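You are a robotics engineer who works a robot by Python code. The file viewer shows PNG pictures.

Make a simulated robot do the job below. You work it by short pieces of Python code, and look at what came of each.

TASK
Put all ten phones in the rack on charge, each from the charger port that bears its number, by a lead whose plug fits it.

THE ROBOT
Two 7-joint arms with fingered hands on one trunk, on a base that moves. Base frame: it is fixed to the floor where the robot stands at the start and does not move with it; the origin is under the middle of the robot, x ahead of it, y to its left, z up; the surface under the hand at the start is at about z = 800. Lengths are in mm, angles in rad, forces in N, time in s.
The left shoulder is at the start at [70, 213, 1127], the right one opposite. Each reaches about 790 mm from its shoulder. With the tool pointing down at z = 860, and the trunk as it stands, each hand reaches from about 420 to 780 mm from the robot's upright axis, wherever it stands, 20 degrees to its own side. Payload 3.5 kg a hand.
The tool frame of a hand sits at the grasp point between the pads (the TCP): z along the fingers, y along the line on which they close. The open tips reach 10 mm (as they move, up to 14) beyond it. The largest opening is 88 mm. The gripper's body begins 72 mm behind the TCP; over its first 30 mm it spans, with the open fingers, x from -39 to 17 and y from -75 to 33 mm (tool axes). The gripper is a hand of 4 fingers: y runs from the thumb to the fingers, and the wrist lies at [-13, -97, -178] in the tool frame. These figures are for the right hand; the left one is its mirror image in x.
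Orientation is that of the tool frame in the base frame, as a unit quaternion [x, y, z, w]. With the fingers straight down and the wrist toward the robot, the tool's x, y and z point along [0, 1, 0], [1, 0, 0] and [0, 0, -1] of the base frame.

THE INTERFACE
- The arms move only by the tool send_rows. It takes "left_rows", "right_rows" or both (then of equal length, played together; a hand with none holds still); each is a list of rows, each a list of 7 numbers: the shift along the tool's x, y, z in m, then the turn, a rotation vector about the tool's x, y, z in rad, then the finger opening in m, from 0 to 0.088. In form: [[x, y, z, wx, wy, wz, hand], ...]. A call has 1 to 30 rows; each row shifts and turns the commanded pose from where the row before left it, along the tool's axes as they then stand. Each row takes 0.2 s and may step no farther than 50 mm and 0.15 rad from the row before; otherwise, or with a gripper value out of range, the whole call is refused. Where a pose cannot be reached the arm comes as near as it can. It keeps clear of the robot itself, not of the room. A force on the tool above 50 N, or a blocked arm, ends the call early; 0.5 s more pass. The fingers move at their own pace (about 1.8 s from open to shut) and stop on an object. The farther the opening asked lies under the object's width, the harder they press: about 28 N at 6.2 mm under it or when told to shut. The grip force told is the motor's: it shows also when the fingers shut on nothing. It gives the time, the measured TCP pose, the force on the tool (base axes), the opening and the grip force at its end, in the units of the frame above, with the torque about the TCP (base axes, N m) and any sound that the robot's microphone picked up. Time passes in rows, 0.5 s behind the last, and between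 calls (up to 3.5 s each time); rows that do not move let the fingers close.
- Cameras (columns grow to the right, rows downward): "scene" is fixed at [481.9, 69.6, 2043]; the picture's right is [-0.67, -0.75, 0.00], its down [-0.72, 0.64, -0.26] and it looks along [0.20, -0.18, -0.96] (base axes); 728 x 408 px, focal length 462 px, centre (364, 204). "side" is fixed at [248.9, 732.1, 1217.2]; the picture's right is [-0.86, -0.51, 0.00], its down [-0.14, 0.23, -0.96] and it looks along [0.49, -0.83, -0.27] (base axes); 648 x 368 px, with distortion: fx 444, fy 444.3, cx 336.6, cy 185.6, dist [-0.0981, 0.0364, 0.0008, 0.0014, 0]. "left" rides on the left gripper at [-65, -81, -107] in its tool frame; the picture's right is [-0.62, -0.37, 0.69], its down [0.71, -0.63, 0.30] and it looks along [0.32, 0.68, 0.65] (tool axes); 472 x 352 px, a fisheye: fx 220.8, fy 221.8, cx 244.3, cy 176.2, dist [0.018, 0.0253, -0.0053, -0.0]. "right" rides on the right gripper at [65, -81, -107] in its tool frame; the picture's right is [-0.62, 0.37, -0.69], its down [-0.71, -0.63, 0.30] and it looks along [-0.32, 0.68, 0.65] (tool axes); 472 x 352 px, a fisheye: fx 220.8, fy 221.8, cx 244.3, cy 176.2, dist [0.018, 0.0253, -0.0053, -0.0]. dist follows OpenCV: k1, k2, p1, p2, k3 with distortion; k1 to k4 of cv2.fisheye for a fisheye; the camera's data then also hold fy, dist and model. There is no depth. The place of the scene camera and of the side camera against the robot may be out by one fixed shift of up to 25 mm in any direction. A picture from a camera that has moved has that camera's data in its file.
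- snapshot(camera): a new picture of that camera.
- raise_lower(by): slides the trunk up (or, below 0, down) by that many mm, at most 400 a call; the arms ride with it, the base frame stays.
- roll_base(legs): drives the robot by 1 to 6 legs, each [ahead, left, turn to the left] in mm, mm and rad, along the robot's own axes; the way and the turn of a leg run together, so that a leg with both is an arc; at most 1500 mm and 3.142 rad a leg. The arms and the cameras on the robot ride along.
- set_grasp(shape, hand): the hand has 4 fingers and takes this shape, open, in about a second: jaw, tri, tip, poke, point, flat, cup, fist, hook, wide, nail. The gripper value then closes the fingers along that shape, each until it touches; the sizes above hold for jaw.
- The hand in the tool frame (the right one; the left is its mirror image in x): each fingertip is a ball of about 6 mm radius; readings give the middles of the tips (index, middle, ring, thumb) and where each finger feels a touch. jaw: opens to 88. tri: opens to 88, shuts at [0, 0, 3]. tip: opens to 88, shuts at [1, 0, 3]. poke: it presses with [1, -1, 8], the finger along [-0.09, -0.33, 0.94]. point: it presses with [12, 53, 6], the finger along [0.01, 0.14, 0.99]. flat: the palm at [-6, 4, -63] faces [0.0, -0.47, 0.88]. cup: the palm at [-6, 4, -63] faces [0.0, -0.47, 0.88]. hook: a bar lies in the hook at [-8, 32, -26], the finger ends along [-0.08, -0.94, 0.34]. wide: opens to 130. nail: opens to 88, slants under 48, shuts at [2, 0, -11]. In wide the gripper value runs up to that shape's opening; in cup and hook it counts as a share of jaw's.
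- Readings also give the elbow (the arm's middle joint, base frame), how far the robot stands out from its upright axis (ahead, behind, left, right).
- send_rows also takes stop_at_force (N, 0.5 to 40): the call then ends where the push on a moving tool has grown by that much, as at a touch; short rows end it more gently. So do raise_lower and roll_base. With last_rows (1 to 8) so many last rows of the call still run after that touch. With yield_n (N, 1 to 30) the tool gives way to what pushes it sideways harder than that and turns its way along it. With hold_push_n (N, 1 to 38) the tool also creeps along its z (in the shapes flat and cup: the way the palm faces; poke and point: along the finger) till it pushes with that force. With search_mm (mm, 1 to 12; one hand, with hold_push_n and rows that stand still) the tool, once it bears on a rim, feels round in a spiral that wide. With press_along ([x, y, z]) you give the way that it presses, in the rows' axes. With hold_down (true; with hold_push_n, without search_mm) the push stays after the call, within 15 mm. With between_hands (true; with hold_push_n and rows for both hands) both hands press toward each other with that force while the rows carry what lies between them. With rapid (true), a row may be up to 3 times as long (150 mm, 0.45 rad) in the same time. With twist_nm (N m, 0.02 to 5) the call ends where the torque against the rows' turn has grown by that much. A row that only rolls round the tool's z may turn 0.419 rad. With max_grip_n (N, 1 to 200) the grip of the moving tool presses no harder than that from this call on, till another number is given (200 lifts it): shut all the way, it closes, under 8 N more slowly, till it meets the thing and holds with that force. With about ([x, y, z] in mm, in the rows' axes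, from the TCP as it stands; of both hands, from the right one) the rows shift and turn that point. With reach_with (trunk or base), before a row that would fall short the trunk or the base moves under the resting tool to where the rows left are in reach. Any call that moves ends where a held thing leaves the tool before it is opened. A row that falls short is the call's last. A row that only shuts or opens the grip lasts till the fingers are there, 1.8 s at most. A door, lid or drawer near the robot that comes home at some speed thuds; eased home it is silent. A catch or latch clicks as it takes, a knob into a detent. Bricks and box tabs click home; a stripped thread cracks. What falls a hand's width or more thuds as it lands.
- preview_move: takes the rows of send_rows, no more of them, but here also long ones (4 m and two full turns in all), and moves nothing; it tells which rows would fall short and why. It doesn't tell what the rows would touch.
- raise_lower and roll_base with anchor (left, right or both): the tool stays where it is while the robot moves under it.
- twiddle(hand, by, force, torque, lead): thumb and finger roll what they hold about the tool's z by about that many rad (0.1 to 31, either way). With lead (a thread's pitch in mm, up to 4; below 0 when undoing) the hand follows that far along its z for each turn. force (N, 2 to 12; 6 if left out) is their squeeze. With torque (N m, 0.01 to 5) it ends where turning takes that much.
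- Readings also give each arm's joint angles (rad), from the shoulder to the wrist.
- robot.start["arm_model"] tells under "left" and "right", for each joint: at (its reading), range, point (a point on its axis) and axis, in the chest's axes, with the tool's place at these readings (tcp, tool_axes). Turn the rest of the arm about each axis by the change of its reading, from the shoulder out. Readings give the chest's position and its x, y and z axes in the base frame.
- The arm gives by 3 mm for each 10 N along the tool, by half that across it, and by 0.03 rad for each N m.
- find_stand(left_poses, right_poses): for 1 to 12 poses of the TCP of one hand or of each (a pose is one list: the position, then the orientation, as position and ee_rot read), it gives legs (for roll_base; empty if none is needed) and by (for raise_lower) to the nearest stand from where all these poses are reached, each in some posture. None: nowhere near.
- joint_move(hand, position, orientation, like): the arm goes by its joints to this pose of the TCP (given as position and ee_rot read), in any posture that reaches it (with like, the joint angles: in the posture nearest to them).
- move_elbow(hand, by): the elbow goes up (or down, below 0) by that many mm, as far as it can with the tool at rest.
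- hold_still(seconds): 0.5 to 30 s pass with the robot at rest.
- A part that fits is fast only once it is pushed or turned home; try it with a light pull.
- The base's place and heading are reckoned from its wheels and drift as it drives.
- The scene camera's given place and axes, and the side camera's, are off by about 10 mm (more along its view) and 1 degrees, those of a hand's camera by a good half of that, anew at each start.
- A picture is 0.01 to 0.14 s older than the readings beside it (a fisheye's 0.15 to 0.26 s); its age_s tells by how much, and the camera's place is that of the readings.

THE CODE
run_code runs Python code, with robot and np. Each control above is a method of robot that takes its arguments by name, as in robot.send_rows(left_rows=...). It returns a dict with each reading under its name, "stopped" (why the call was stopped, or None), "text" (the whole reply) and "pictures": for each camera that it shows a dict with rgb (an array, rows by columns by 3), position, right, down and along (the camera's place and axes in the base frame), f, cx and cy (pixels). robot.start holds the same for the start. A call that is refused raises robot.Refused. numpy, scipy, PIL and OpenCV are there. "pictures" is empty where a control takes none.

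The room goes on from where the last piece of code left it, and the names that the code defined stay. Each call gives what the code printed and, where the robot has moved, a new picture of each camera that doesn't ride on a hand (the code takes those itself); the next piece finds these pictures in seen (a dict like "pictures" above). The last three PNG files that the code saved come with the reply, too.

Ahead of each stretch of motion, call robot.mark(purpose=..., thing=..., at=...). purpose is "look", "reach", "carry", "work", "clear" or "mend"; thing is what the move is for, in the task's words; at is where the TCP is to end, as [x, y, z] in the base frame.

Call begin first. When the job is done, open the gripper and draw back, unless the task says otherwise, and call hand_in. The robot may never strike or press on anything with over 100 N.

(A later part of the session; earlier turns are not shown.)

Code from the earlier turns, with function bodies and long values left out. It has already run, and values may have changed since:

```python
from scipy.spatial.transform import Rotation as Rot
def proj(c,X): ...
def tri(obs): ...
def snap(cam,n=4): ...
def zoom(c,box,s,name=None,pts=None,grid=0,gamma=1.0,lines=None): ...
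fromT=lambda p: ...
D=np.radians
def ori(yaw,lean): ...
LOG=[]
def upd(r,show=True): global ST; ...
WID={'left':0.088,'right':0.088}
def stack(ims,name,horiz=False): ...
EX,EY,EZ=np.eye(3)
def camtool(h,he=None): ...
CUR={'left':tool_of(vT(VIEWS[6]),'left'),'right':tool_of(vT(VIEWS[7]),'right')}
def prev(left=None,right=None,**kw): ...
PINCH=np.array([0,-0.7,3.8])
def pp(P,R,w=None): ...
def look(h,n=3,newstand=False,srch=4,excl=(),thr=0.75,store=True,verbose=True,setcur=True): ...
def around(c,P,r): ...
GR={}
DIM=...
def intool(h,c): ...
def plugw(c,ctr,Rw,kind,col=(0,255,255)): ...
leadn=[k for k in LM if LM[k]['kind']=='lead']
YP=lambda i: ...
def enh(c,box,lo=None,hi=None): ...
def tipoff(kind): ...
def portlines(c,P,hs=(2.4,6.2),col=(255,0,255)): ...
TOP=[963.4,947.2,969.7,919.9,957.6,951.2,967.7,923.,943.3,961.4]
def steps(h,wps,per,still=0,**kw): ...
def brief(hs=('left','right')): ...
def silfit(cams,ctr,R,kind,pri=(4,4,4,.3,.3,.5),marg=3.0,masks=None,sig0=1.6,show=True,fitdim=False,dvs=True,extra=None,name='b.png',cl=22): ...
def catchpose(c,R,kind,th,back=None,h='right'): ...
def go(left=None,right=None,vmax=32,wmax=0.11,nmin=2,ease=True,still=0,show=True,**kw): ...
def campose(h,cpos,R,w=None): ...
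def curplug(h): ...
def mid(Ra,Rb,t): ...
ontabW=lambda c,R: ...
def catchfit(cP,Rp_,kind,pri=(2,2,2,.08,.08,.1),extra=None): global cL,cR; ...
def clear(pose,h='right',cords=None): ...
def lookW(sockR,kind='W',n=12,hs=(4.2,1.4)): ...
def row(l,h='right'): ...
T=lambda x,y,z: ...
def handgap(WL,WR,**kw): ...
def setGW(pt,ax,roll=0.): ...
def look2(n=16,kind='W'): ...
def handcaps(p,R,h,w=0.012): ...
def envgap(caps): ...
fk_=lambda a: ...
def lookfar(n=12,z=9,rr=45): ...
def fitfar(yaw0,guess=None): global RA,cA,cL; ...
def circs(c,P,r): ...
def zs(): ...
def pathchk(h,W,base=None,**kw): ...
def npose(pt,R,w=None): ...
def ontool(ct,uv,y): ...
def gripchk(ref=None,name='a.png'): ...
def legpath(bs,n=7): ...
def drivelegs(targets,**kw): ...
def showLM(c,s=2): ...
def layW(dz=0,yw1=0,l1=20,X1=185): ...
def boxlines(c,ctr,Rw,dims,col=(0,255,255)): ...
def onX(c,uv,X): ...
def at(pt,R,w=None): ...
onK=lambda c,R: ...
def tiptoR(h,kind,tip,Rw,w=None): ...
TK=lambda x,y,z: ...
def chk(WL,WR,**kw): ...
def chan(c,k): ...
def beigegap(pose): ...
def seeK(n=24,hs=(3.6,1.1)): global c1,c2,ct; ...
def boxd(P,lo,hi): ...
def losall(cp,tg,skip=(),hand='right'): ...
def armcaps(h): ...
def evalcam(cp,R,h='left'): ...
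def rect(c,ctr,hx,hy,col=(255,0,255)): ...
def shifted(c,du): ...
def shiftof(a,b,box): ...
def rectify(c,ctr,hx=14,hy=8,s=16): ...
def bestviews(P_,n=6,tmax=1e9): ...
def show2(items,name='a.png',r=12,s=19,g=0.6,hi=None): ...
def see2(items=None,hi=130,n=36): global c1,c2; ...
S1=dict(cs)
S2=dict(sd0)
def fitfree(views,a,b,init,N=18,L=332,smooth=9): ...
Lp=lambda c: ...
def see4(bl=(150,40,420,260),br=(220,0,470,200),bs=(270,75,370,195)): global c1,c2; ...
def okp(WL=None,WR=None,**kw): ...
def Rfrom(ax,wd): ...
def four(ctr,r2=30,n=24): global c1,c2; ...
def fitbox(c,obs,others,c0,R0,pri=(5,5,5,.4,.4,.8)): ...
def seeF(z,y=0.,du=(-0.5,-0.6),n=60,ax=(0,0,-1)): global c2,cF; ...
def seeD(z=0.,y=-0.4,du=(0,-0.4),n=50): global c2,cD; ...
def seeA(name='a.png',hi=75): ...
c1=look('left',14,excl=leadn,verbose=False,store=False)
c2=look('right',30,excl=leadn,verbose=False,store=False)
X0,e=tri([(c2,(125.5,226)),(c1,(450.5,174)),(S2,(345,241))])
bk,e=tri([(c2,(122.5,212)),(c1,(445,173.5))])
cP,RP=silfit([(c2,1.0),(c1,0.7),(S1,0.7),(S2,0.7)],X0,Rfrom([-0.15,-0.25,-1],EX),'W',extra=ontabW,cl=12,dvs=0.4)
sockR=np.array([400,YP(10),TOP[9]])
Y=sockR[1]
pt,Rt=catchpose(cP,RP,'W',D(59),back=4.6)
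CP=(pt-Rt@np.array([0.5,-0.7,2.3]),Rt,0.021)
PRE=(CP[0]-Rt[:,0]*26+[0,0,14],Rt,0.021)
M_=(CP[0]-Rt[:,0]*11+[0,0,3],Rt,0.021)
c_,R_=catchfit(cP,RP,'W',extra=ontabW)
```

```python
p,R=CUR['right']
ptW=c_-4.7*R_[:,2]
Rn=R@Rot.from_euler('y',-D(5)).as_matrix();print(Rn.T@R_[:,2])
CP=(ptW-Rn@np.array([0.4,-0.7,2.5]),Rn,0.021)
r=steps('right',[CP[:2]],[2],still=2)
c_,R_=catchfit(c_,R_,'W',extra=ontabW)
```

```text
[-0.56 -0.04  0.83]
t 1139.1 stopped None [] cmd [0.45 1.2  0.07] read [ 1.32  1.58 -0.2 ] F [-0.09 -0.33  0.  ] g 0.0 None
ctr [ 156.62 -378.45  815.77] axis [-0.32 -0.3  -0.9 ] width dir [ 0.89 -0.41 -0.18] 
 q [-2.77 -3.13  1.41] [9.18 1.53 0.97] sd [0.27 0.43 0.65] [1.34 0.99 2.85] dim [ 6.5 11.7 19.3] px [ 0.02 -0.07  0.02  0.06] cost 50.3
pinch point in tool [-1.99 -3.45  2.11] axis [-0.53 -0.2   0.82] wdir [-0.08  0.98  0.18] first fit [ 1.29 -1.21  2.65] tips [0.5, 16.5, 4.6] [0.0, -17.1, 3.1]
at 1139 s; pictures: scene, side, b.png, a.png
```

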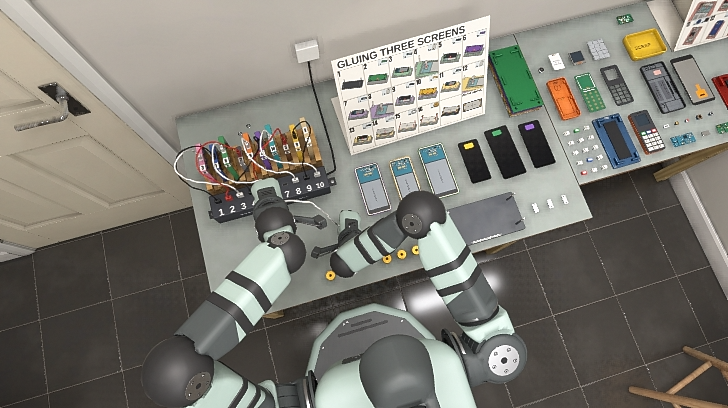

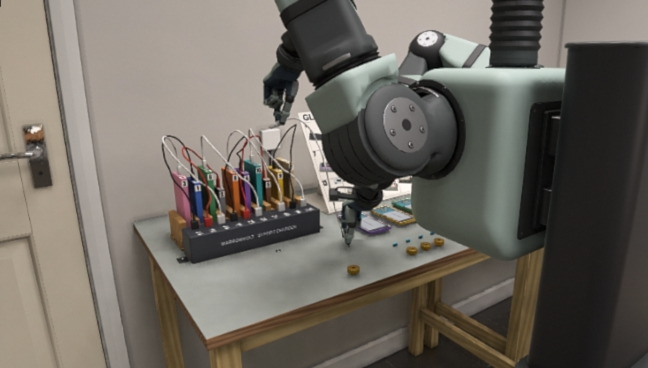

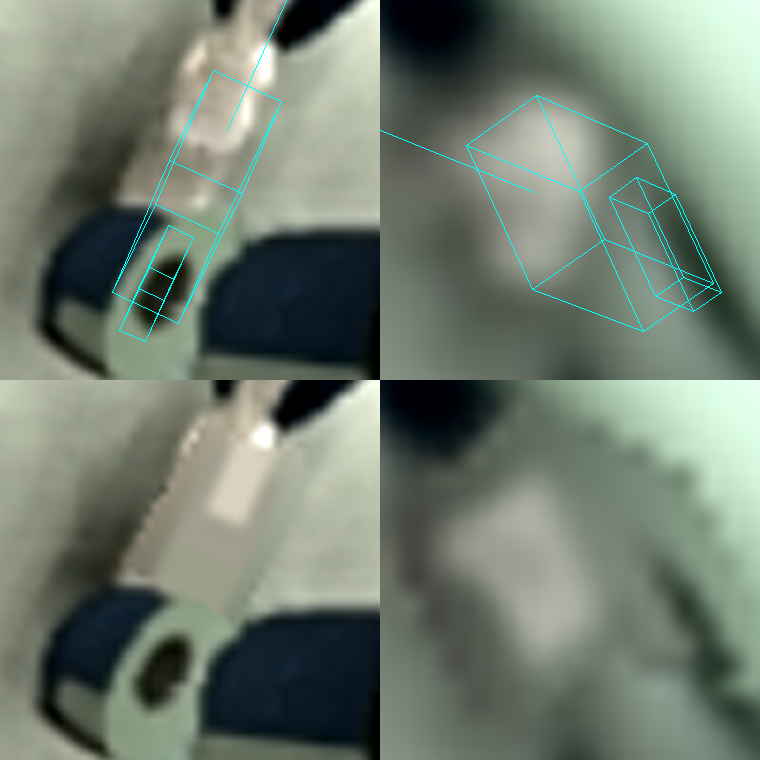

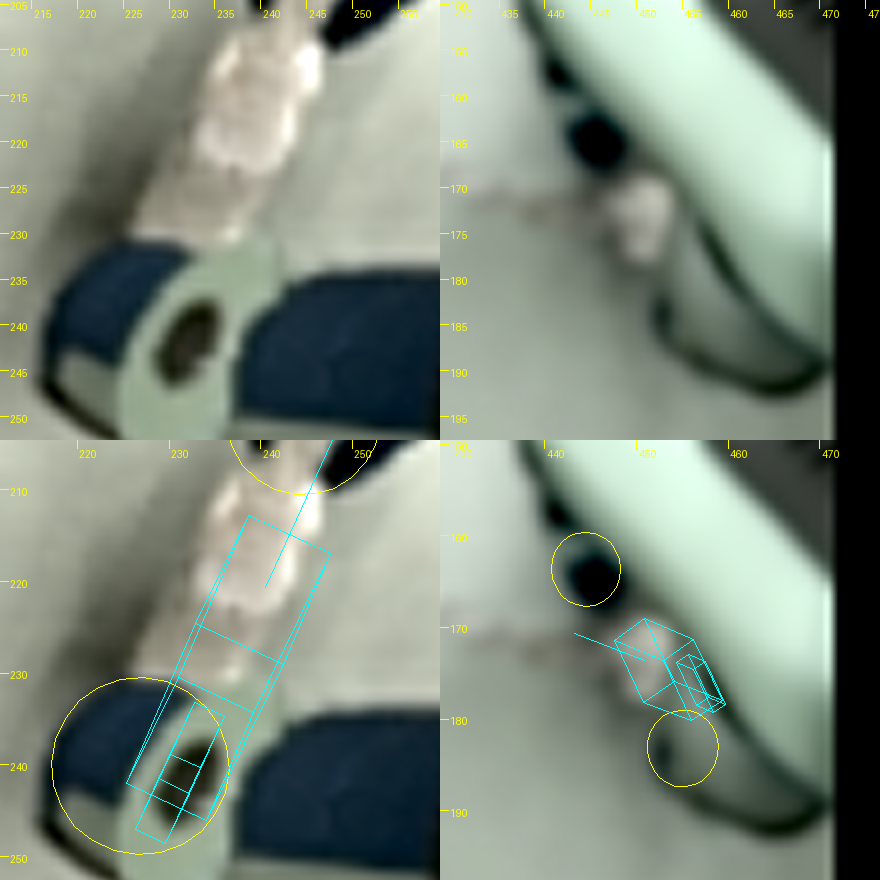

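```python
cR=look('right',50,excl=leadn,verbose=False,store=False);cL=look('left',30,excl=leadn,verbose=False,store=False);S2['rgb']=snap('side',30)['rgb']
b=(220,200,254,236);b3=around(S2,cP,12)
stack([zoom(enh(cR,b,lo=90,hi=230),b,22,grid=2),zoom(enh(cL,(440,164,460,184)),(440,164,460,184),25,grid=2),zoom(enh(S2,b3),b3,24,grid=2,lines=plugw(S2,cP,RP,'W'))],'a.png',True)
```

```text
at 1139 s; pictures: a.png
```

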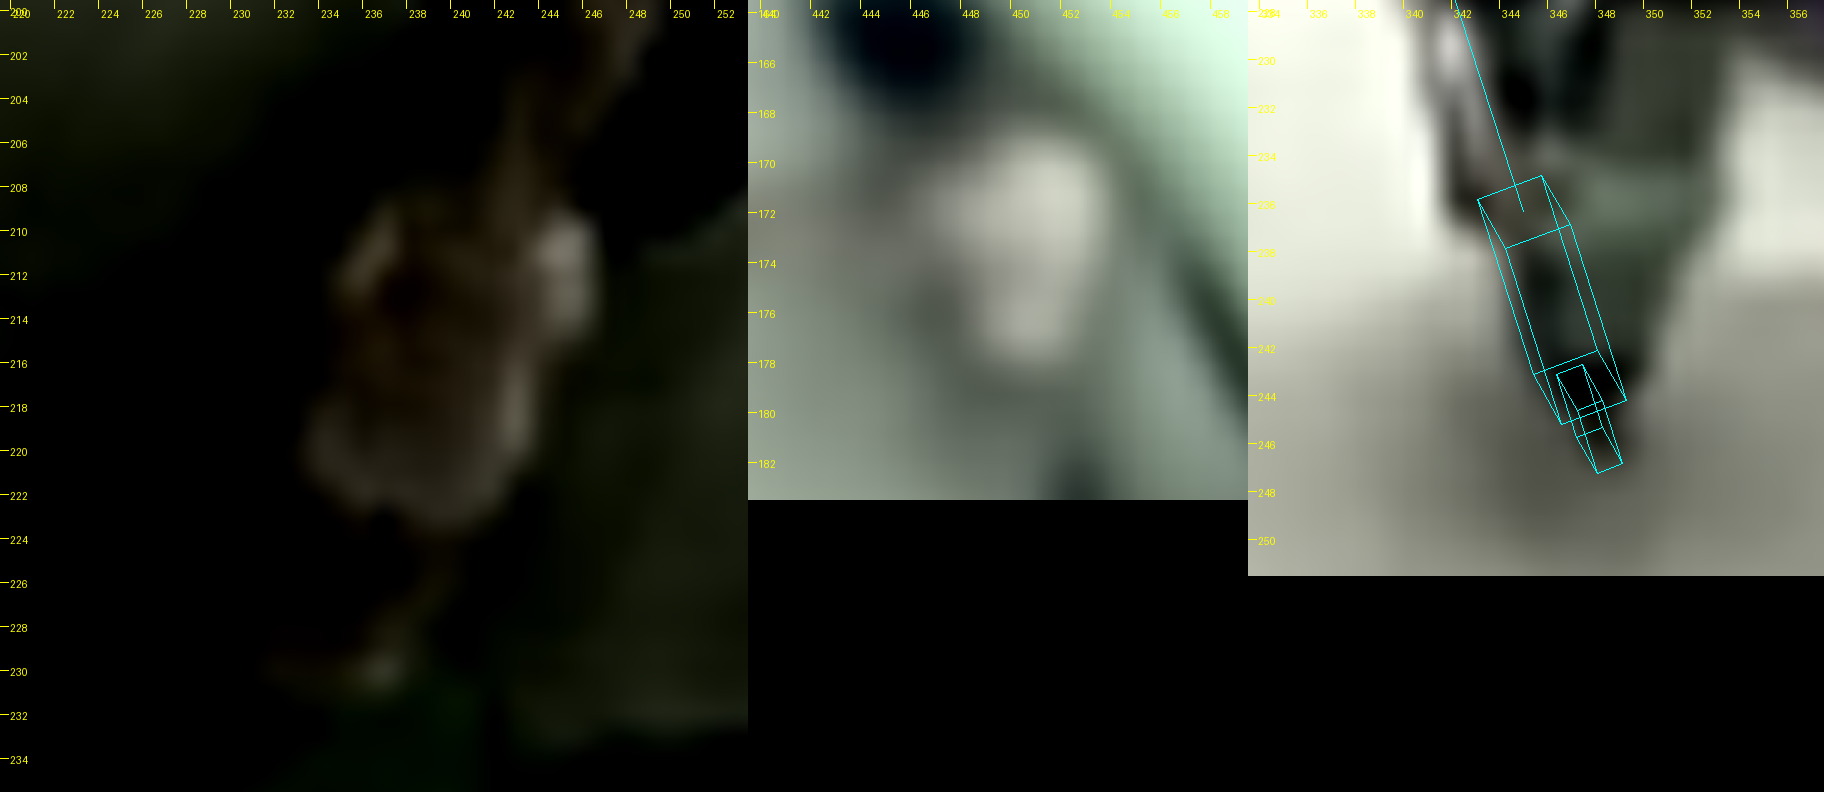

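```python
b=(218,200,254,236)
p,R=CUR['right'];print(R.T@(cP-5*RP[:,2]-p),R.T@RP[:,2])
stack([zoom(enh(cR,b,lo=45,hi=125),b,22,grid=2),zoom(enh(cR,b,lo=45,hi=125),b,22,grid=2,lines=plugw(cR,cP,RP,'W'))],'a.png',True)
```

```text
[ 0.34 -1.19  1.48] [-0.44 -0.    0.9 ]
at 1139 s; pictures: a.png
```

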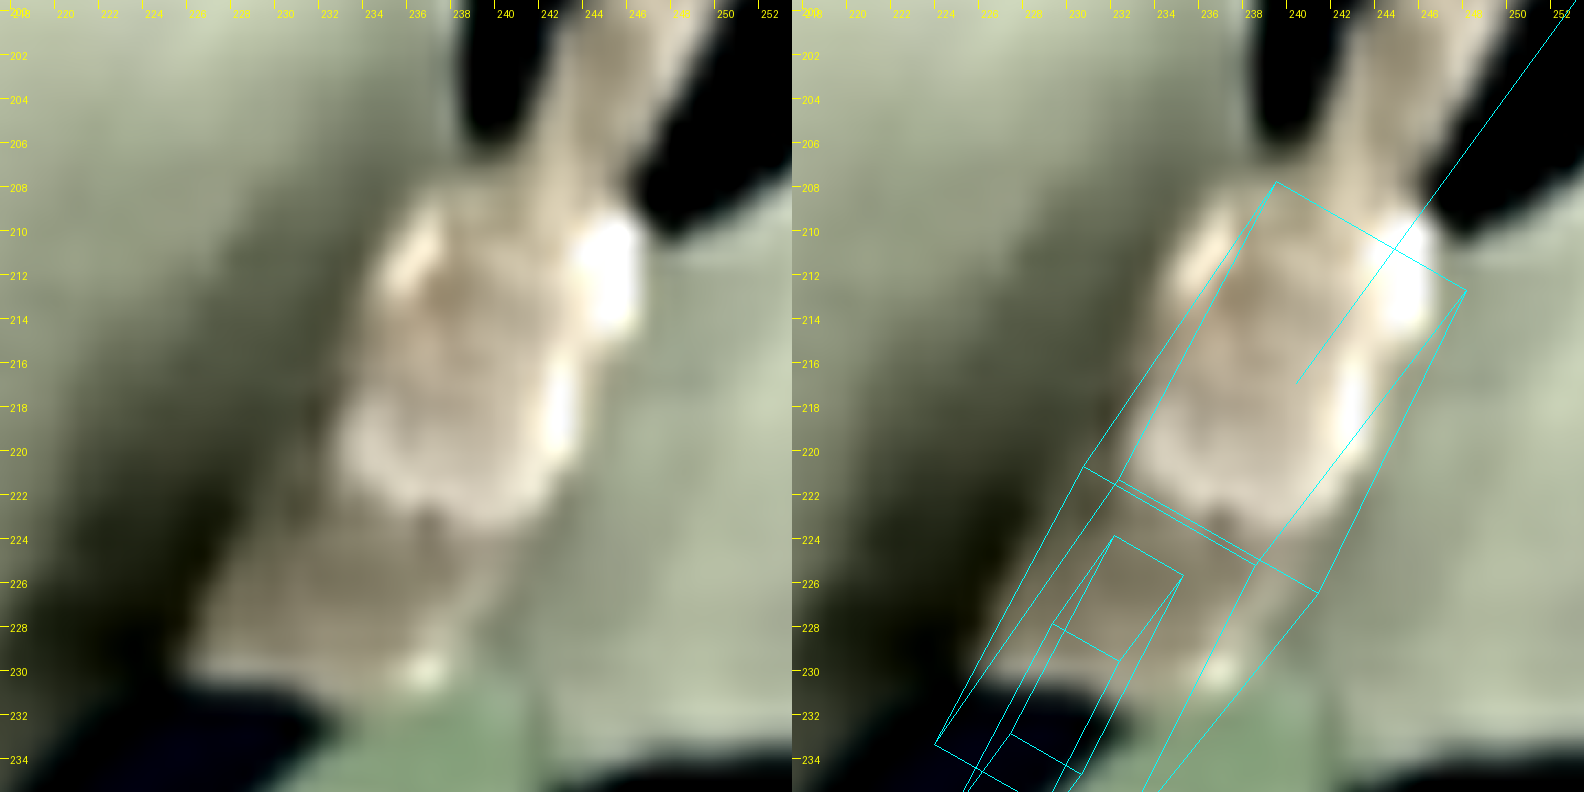

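```python
r=robot.send_rows(right_rows=[[0.0004,0,-0.0004,0,0,0,0.016],[0,0,0,0,0,0,0.0],[0,0,0,0,0,0,0.0],[0,0,0,0,0,0,0.0]],max_grip_n=6);upd(r,False);WID['right']=0.0;CUR['right']=(p+R@[0.4,0,-0.4],R)
brief(['right']);print(row(LOG[-1]))
setGW((0.9,-0.8,2.5),(-0.44,0,0.9),0.)
cR=look('right',40,excl=leadn,verbose=False,store=False)
b=(218,200,254,236)
stack([zoom(enh(cR,b),b,20,grid=2),zoom(enh(cR,b),b,20,grid=2,lines=plugw(cR,*curplug('right'),'W'))],'a.png',True)
```

```text
t 1140.8 stopped: None []
  right T [ 160.  -380.5  824.4] F [ 0.3 -0.1 -0.1] w 7.2 g 6.7 q [ 1.97 -0.17  0.87  1.96  1.15  0.43  0.95]  [[0.0, 6.1, 2.2], -, -, [-0.4, -5.5, 3.2]]
 1140.8 z  824.4 xy[708.7 -98.4] F[ 0.3 -0.1 -0.1] g  6.7 w  7.2 I[0.9, 9.4, 3.3] T[0.4, -9.5, 2.2] tc[0.0, 6.1, 2.2][-0.4, -5.5, 3.2]
at 1141 s; pictures: scene, side, a.png
```

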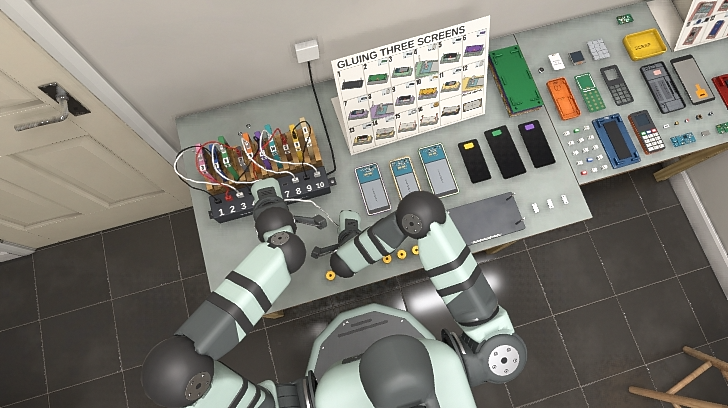

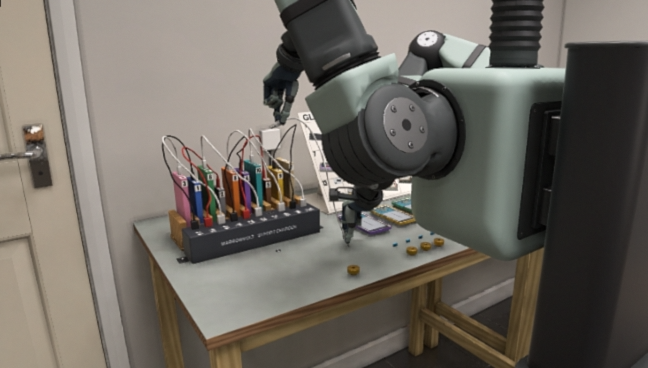

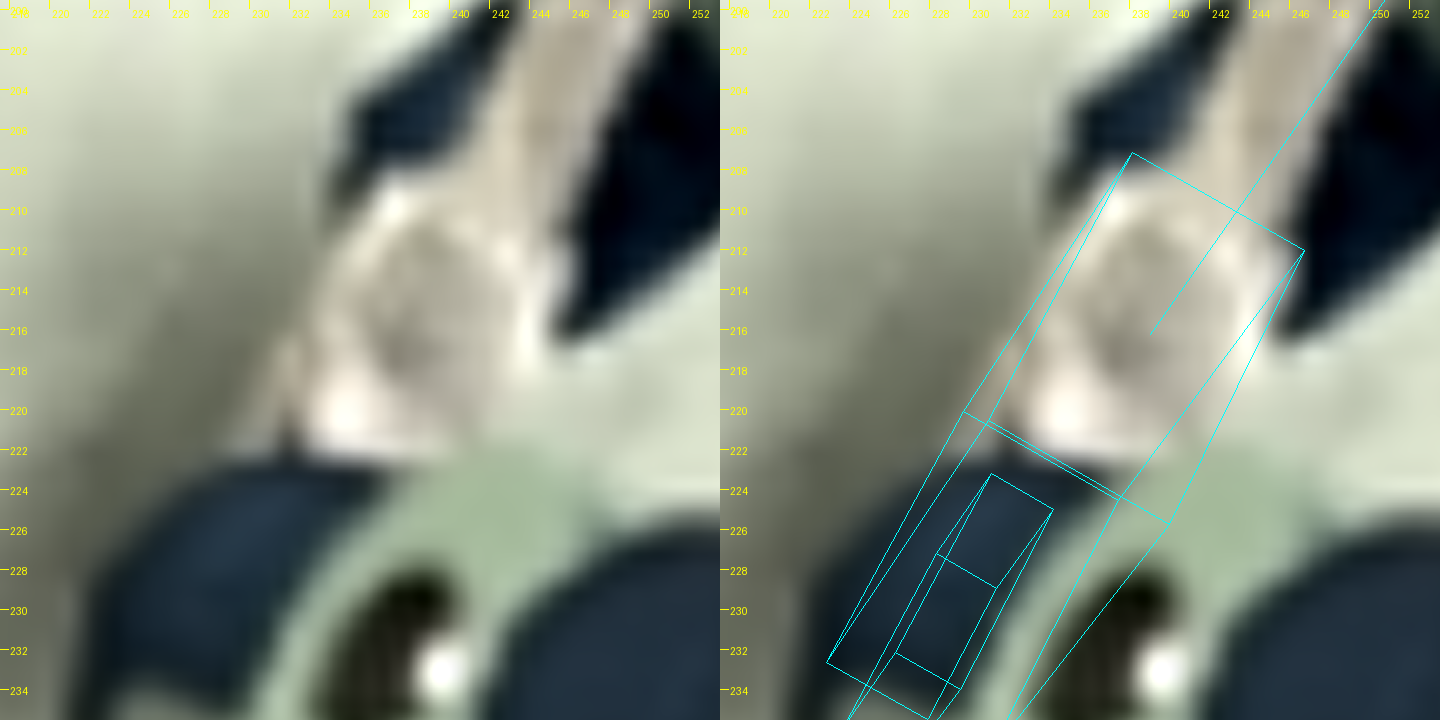

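```python
setGW((1.0,-0.6,2.8),(-0.44,0,0.9),0.)
Hv=T(400,Y,sockR[2]+6);R0=CUR['right'][1]
FV=campose('left',[192,Y,1056],ori(D(42),D(-38)));RL0=CUR['left'][1]
WR=[pp([166,-388,868],mid(R0,Hv[1],0.2)),pp([235,-415,945],mid(R0,Hv[1],0.65)),pp([330,-415,995],Hv[1]),pp([392,-390,1002],Hv[1]),pp([400,-361,995],Hv[1]),Hv]
WL=[pp([195,-235,1092],mid(RL0,FV[1],0.1)),pp([215,-240,1065],mid(RL0,FV[1],0.35)),pp([240,-268,1010],mid(RL0,FV[1],0.7)),pp([258,-292,960],mid(RL0,FV[1],0.95)),pp([265,-303,937],FV[1]),FV]
chk(WL,WR);prev(WL,WR);pathchk('right',WR)
print(losall(np.array([192,Y,1056.]),sockR+[0,0,3],skip=(10,)))
```

```text
0 L [ 192. -238. 1093.] R [ 161. -376.  819.] d 308 gap 153 {} {}
1 L [ 192. -237. 1093.] R [ 162. -379.  832.] d 298 gap 145 {} {}
2 L [ 194. -235. 1092.] R [ 164. -385.  856.] d 281 gap 133 {} {}
3 L [ 197. -235. 1090.] R [ 171. -393.  883.] d 262 gap 122 {} {}
4 L [ 202. -236. 1084.] R [ 190. -403.  907.] d 243 gap 114 {} {}
5 L [ 209. -238. 1074.] R [ 214. -412.  929.] d 226 gap 92 {} {}
6 L [ 216. -240. 1063.] R [ 239. -415.  948.] d 210 gap 76 {} {}
7 L [ 223. -246. 1050.] R [ 265. -415.  966.] d 193 gap 63 {} {}
8 L [ 230. -255. 1033.] R [ 293. -415.  982.] d 179 gap 58 {} {}
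9 L [ 238. -265. 1016.] R [ 322. -415.  993.] d 173 gap 65 {} {}
10 L [ 245. -274.  997.] R [ 349. -413.  998.] d 173 gap 76 {} {}
11 L [ 252. -284.  977.] R [ 377. -402. 1001.] d 173 gap 88 {} {}
12 L [ 260. -294.  956.] R [ 394. -386. 1002.] d 169 gap 96 {} {}
13 L [ 265. -303.  937.] R [ 400. -361.  995.] d 157 gap 96 {} {9: (14, 2, [371, -361, 1051])}
14 L [ 266. -307.  929.] R [ 400. -350.  988.] d 152 gap 95 {} {9: (11, 2, [368, -361, 1052])}
14 ['every row is in reach']
{'n': 15, 'err': np.float64(0.0), 'mg': np.float64(0.24), 'armsign': np.float64(169.0), 'wall': 174, 'fr': 498, 'sign': 57}
(19.9, 'c9')
at 1141 s; pictures: scene, side
```

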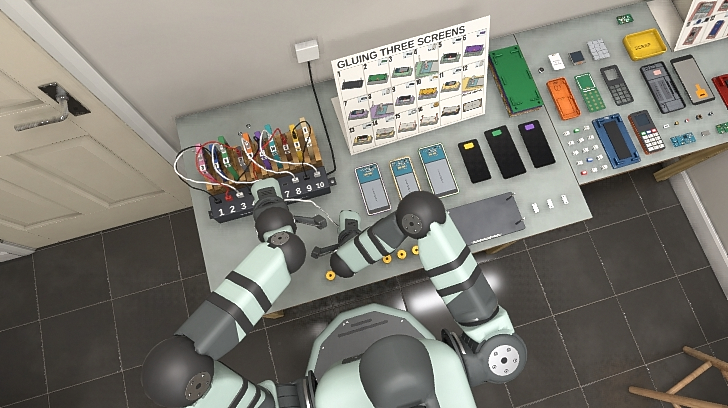

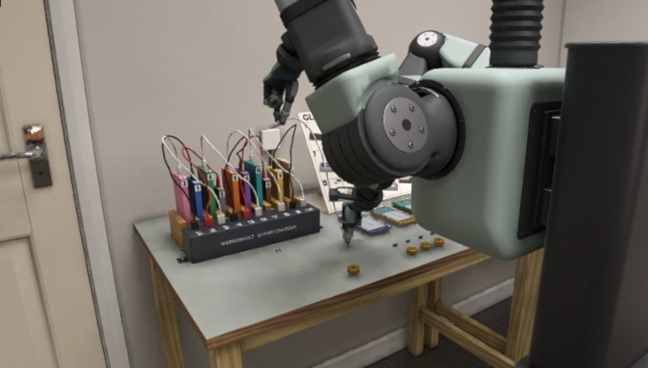

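```python
robot.mark(purpose='carry',thing='small plug of the white lead to the socket of phone 7',at=fromT(Hv[0]).tolist())
r=go(WL,WR,vmax=26,still=3)
print(row(LOG[-1]));print(row(LOG[-1],'left'))
```

```text
t 1145.1 stopped: None []
  left T [ 263.3 -309.8  933.6] F [-0.1  0.1  0.2] w 11.3 g 7.1 q [2.2  0.13 0.78 2.   0.93 0.55 1.18]  [[-0.7, 8.5, 3.9], -, -, [0.8, -8.0, 2.9]]
  right T [ 400.5 -357.9  994.9] F [ 0.1 -0.1 -0.5] w 7.5 g 6.3 q [ 1.98  0.09  0.9   1.01  0.5  -0.25 -0.16]  [[1.3, 5.6, 3.4], -, -, [1.7, -5.8, 2.4]]
 1145.1 z  994.9 xy[ 933.  -188.3] F[ 0.1 -0.1 -0.5] g  6.3 w  7.5 I[0.9, 9.4, 3.3] T[1.5, -10.2, 1.6] tc[1.3, 5.6, 3.4][1.7, -5.8, 2.4]
 1145.1 z  933.6 xy[832.9 -82.8] F[-0.1  0.1  0.2] g  7.1 w 11.3 I[-1.1, 11.2, 3.3] T[2.0, -11.8, 3.1] tc[-0.7, 8.5, 3.9][0.8, -8.0, 2.9]
at 1145 s; pictures: scene, side
```

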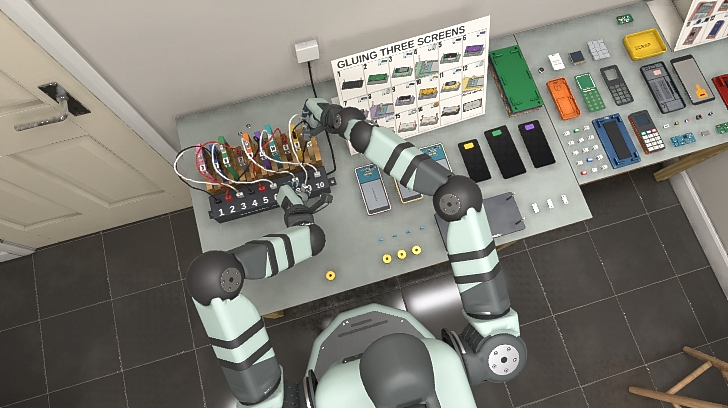

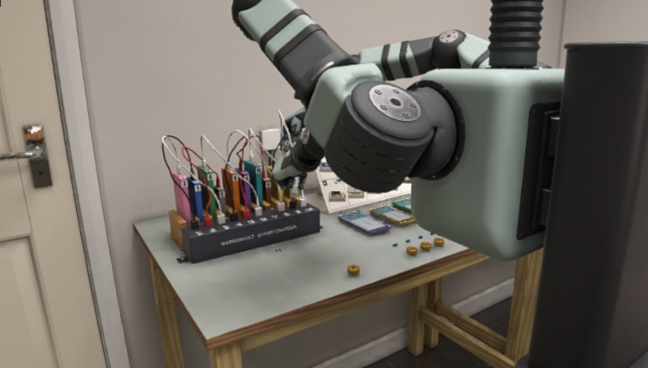

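```python
cF,c2=lookW(sockR,'W',n=36)
b=(0,0,472,352);stack([zoom(cF,b,2,grid=20),zoom(c2,b,2,grid=20)],'c.png',True)
```

```text
tip-sock [0.87 0.37 6.91] axis [ 0.    0.01 -1.  ] tips [0.9, 9.4, 3.3] [1.5, -10.2, 1.6] F [ 0.09 -0.05 -0.54] nlm 10 8
at 1145 s; pictures: a.png, c.png
```

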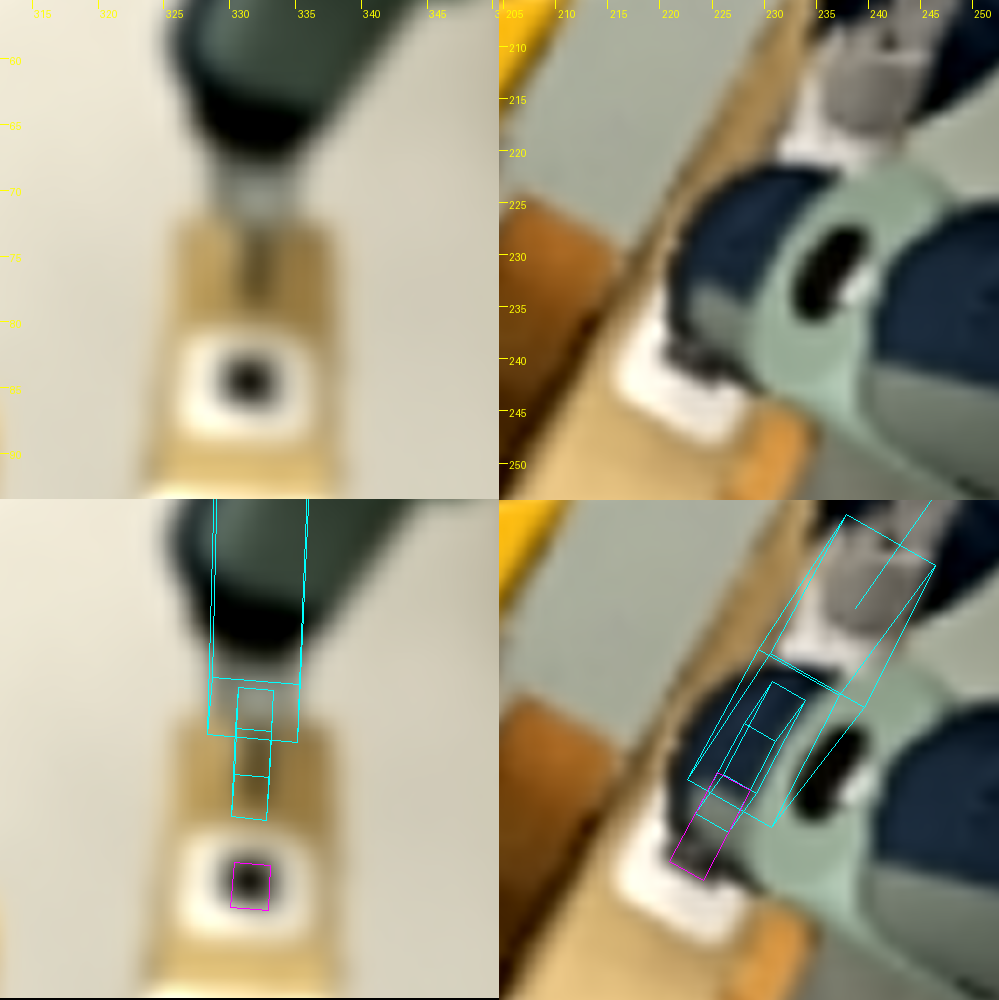

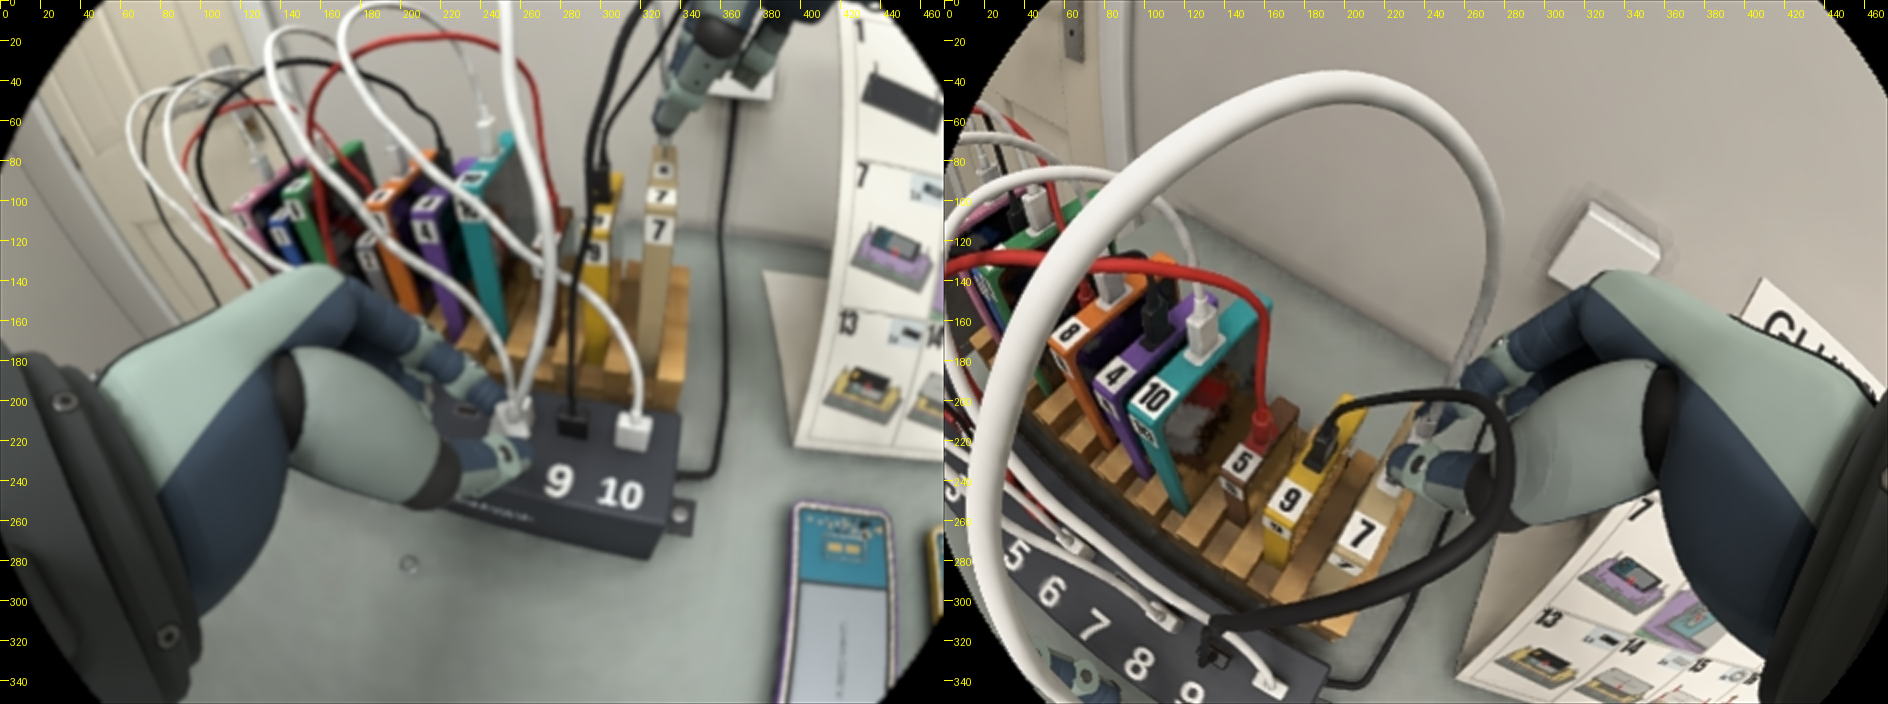

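```python
cFront=cF;CURF=CUR['right']
for cp,ya in (((188,Y+100,1050),30),((190,Y+95,1048),36)):
    P_=campose('left',cp,ori(D(ya),D(-38)));print(P_[0]+P_[1]@PINCH,clear(P_,'left'),losall(np.array(cp,float),sockR+[0,0,3],skip=(10,)),losall(np.array(cp,float),sockR+[0,0,12],skip=(10,)),okp([P_]))
F3=campose('left',(188,Y+100,1050),ori(D(30),D(-38)))
robot.mark(purpose='look',thing='small plug of the white lead at the socket of phone 7',at=fromT(F3[0]).tolist())
r=go([F3],None,vmax=24,still=3)
cD,c2=look2(n=40)
b=(0,0,472,352);stack([zoom(cD,b,2,grid=20),zoom(c2,b,2,grid=20)],'c.png',True)
```

```text
[ 269.02 -223.07  923.24] {6: (12, 5, [302, -189, 970])} (10.7, 'c9') (6.9, 'hand') True
[ 267.76 -219.75  921.24] {} (9.4, 'c9') (6.9, 'hand') True
t 1147.7 stopped: None []
  left T [ 268.9 -225.7  925.6] F [-0.1  0.1 -0.1] w 11.7 g 6.8 q [2.25 0.57 0.55 2.08 0.4  0.58 0.41]  [[-0.5, 7.9, 3.5], -, -, [1.0, -8.1, 3.5]]
tip-sock [1.21 0.22 7.04] axis [ 0.    0.01 -1.  ] nlm 14 7  1147.7 z  995.0 xy[ 933.5 -188.3] F[-0.1  0.1 -0.2] g  5.7 w  6.8 I[0.7, 9.5, 3.3] T[-0.5, -11.2, 3.3] tc[-0.1, 6.1, 3.2][0.3, -6.2, 3.0]
at 1148 s; pictures: scene, side, a.png, c.png
```

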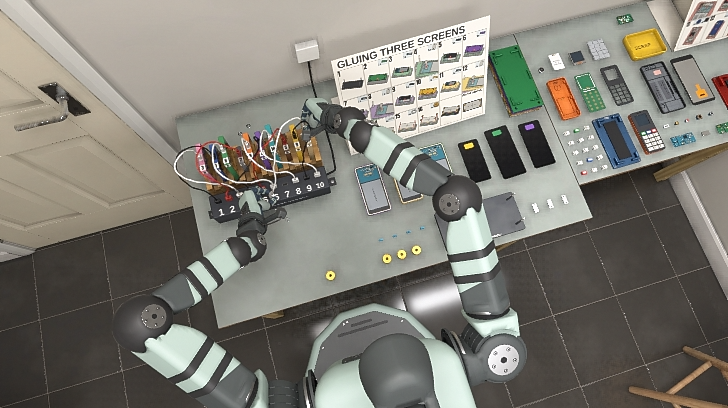

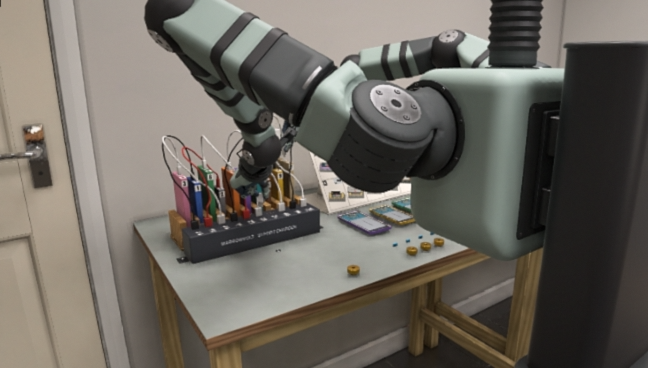

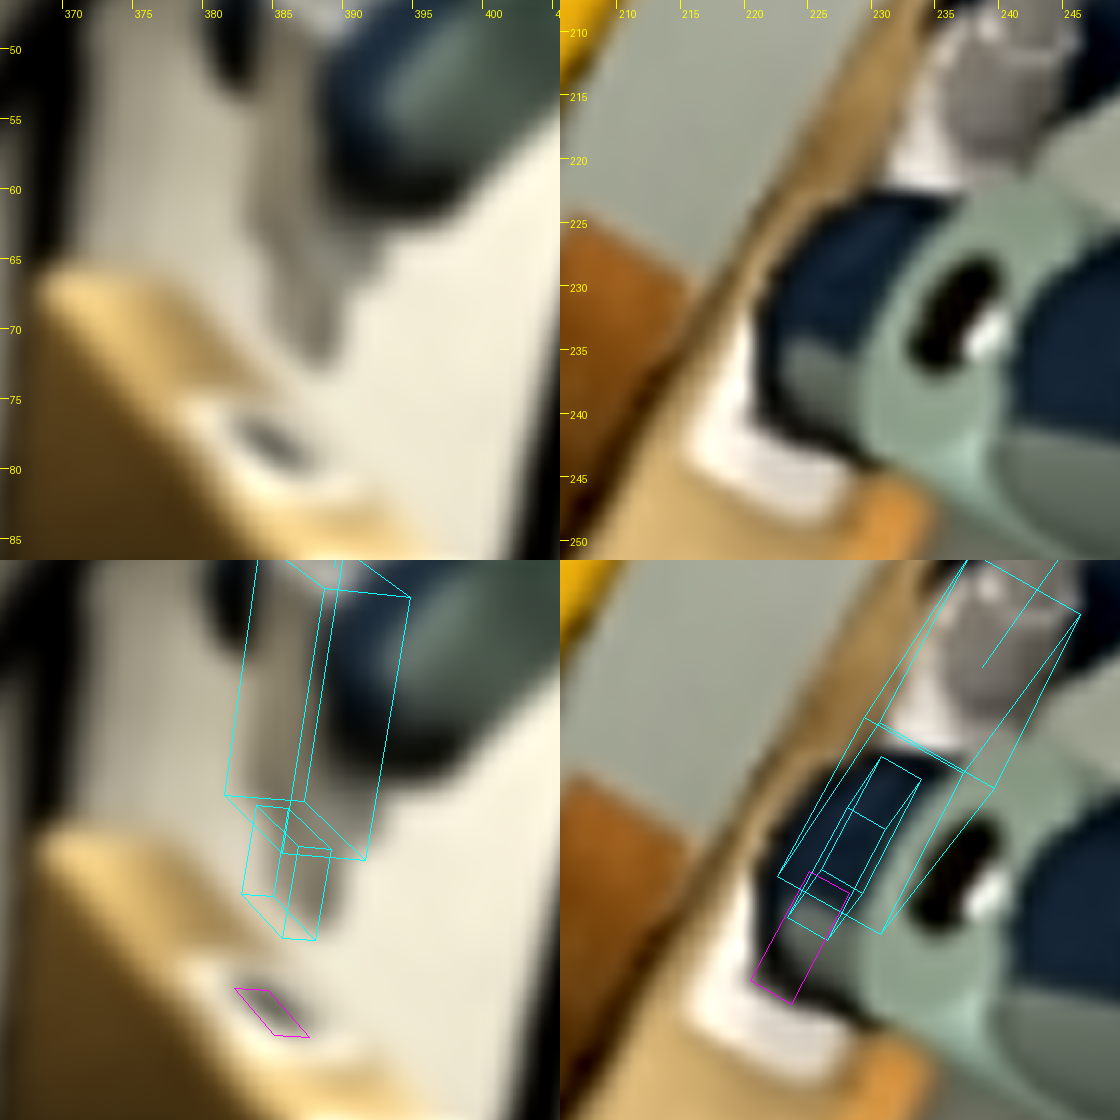

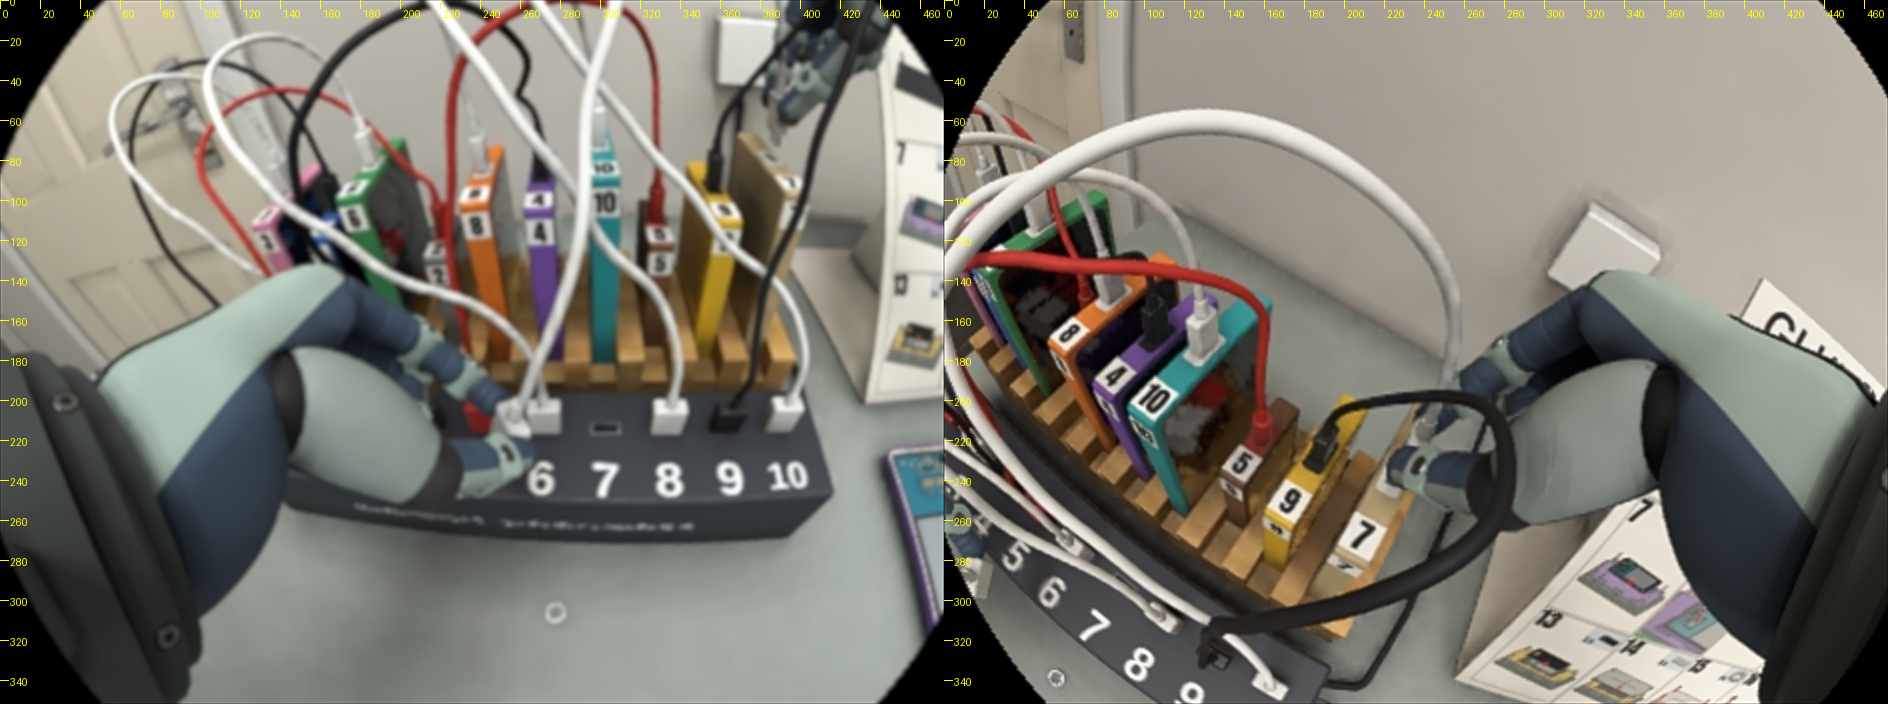

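```python
c2=look('right',60,excl=leadn,verbose=False,store=False)
b=(222,194,254,230);cg,Rg=curplug('right')
def boot(c,cg,Rg,r=2.6,L=7.5,hz=9.65):
    t=np.linspace(0,2*np.pi,25);return [(proj(c,cg-Rg[:,2]*(hz+l)+r*(np.cos(t)[:,None]*Rg[:,0]+np.sin(t)[:,None]*Rg[:,1])),(255,0,255)) for l in(0,L)]
ct0=intool('right',cR['v']['c']);ct1=intool('right',c2['v']['c']);o,Rp=GR['right']
stack([zoom(enh(ct0,b),b,19,grid=2,lines=plugw(ct0,o,Rp,'W')[:0]+boot(ct0,o,Rp)),zoom(enh(ct1,b),b,19,grid=2),zoom(enh(ct1,b),b,19,grid=2,lines=plugw(ct1,o,Rp,'W')+boot(ct1,o,Rp))],'a.png',True)
cD=look('left',70,excl=leadn,verbose=False,store=False)
b=(374,44,402,86)
stack([zoom(enh(cD,b),b,20,grid=2,gamma=1.6),zoom(enh(cD,b),b,20,gamma=1.6,lines=plugw(cD,cg,Rg,'W')+portlines(cD,sockR,(4.2,1.4)))],'b.png',True)
for d in np.eye(3): print(proj(cD,sockR+d)[0]-proj(cD,sockR)[0])
```

```text
[-0.35 -0.4 ]
[-0.87 -0.06]
[ 0.16 -0.89]
at 1148 s; pictures: a.png, b.png
```

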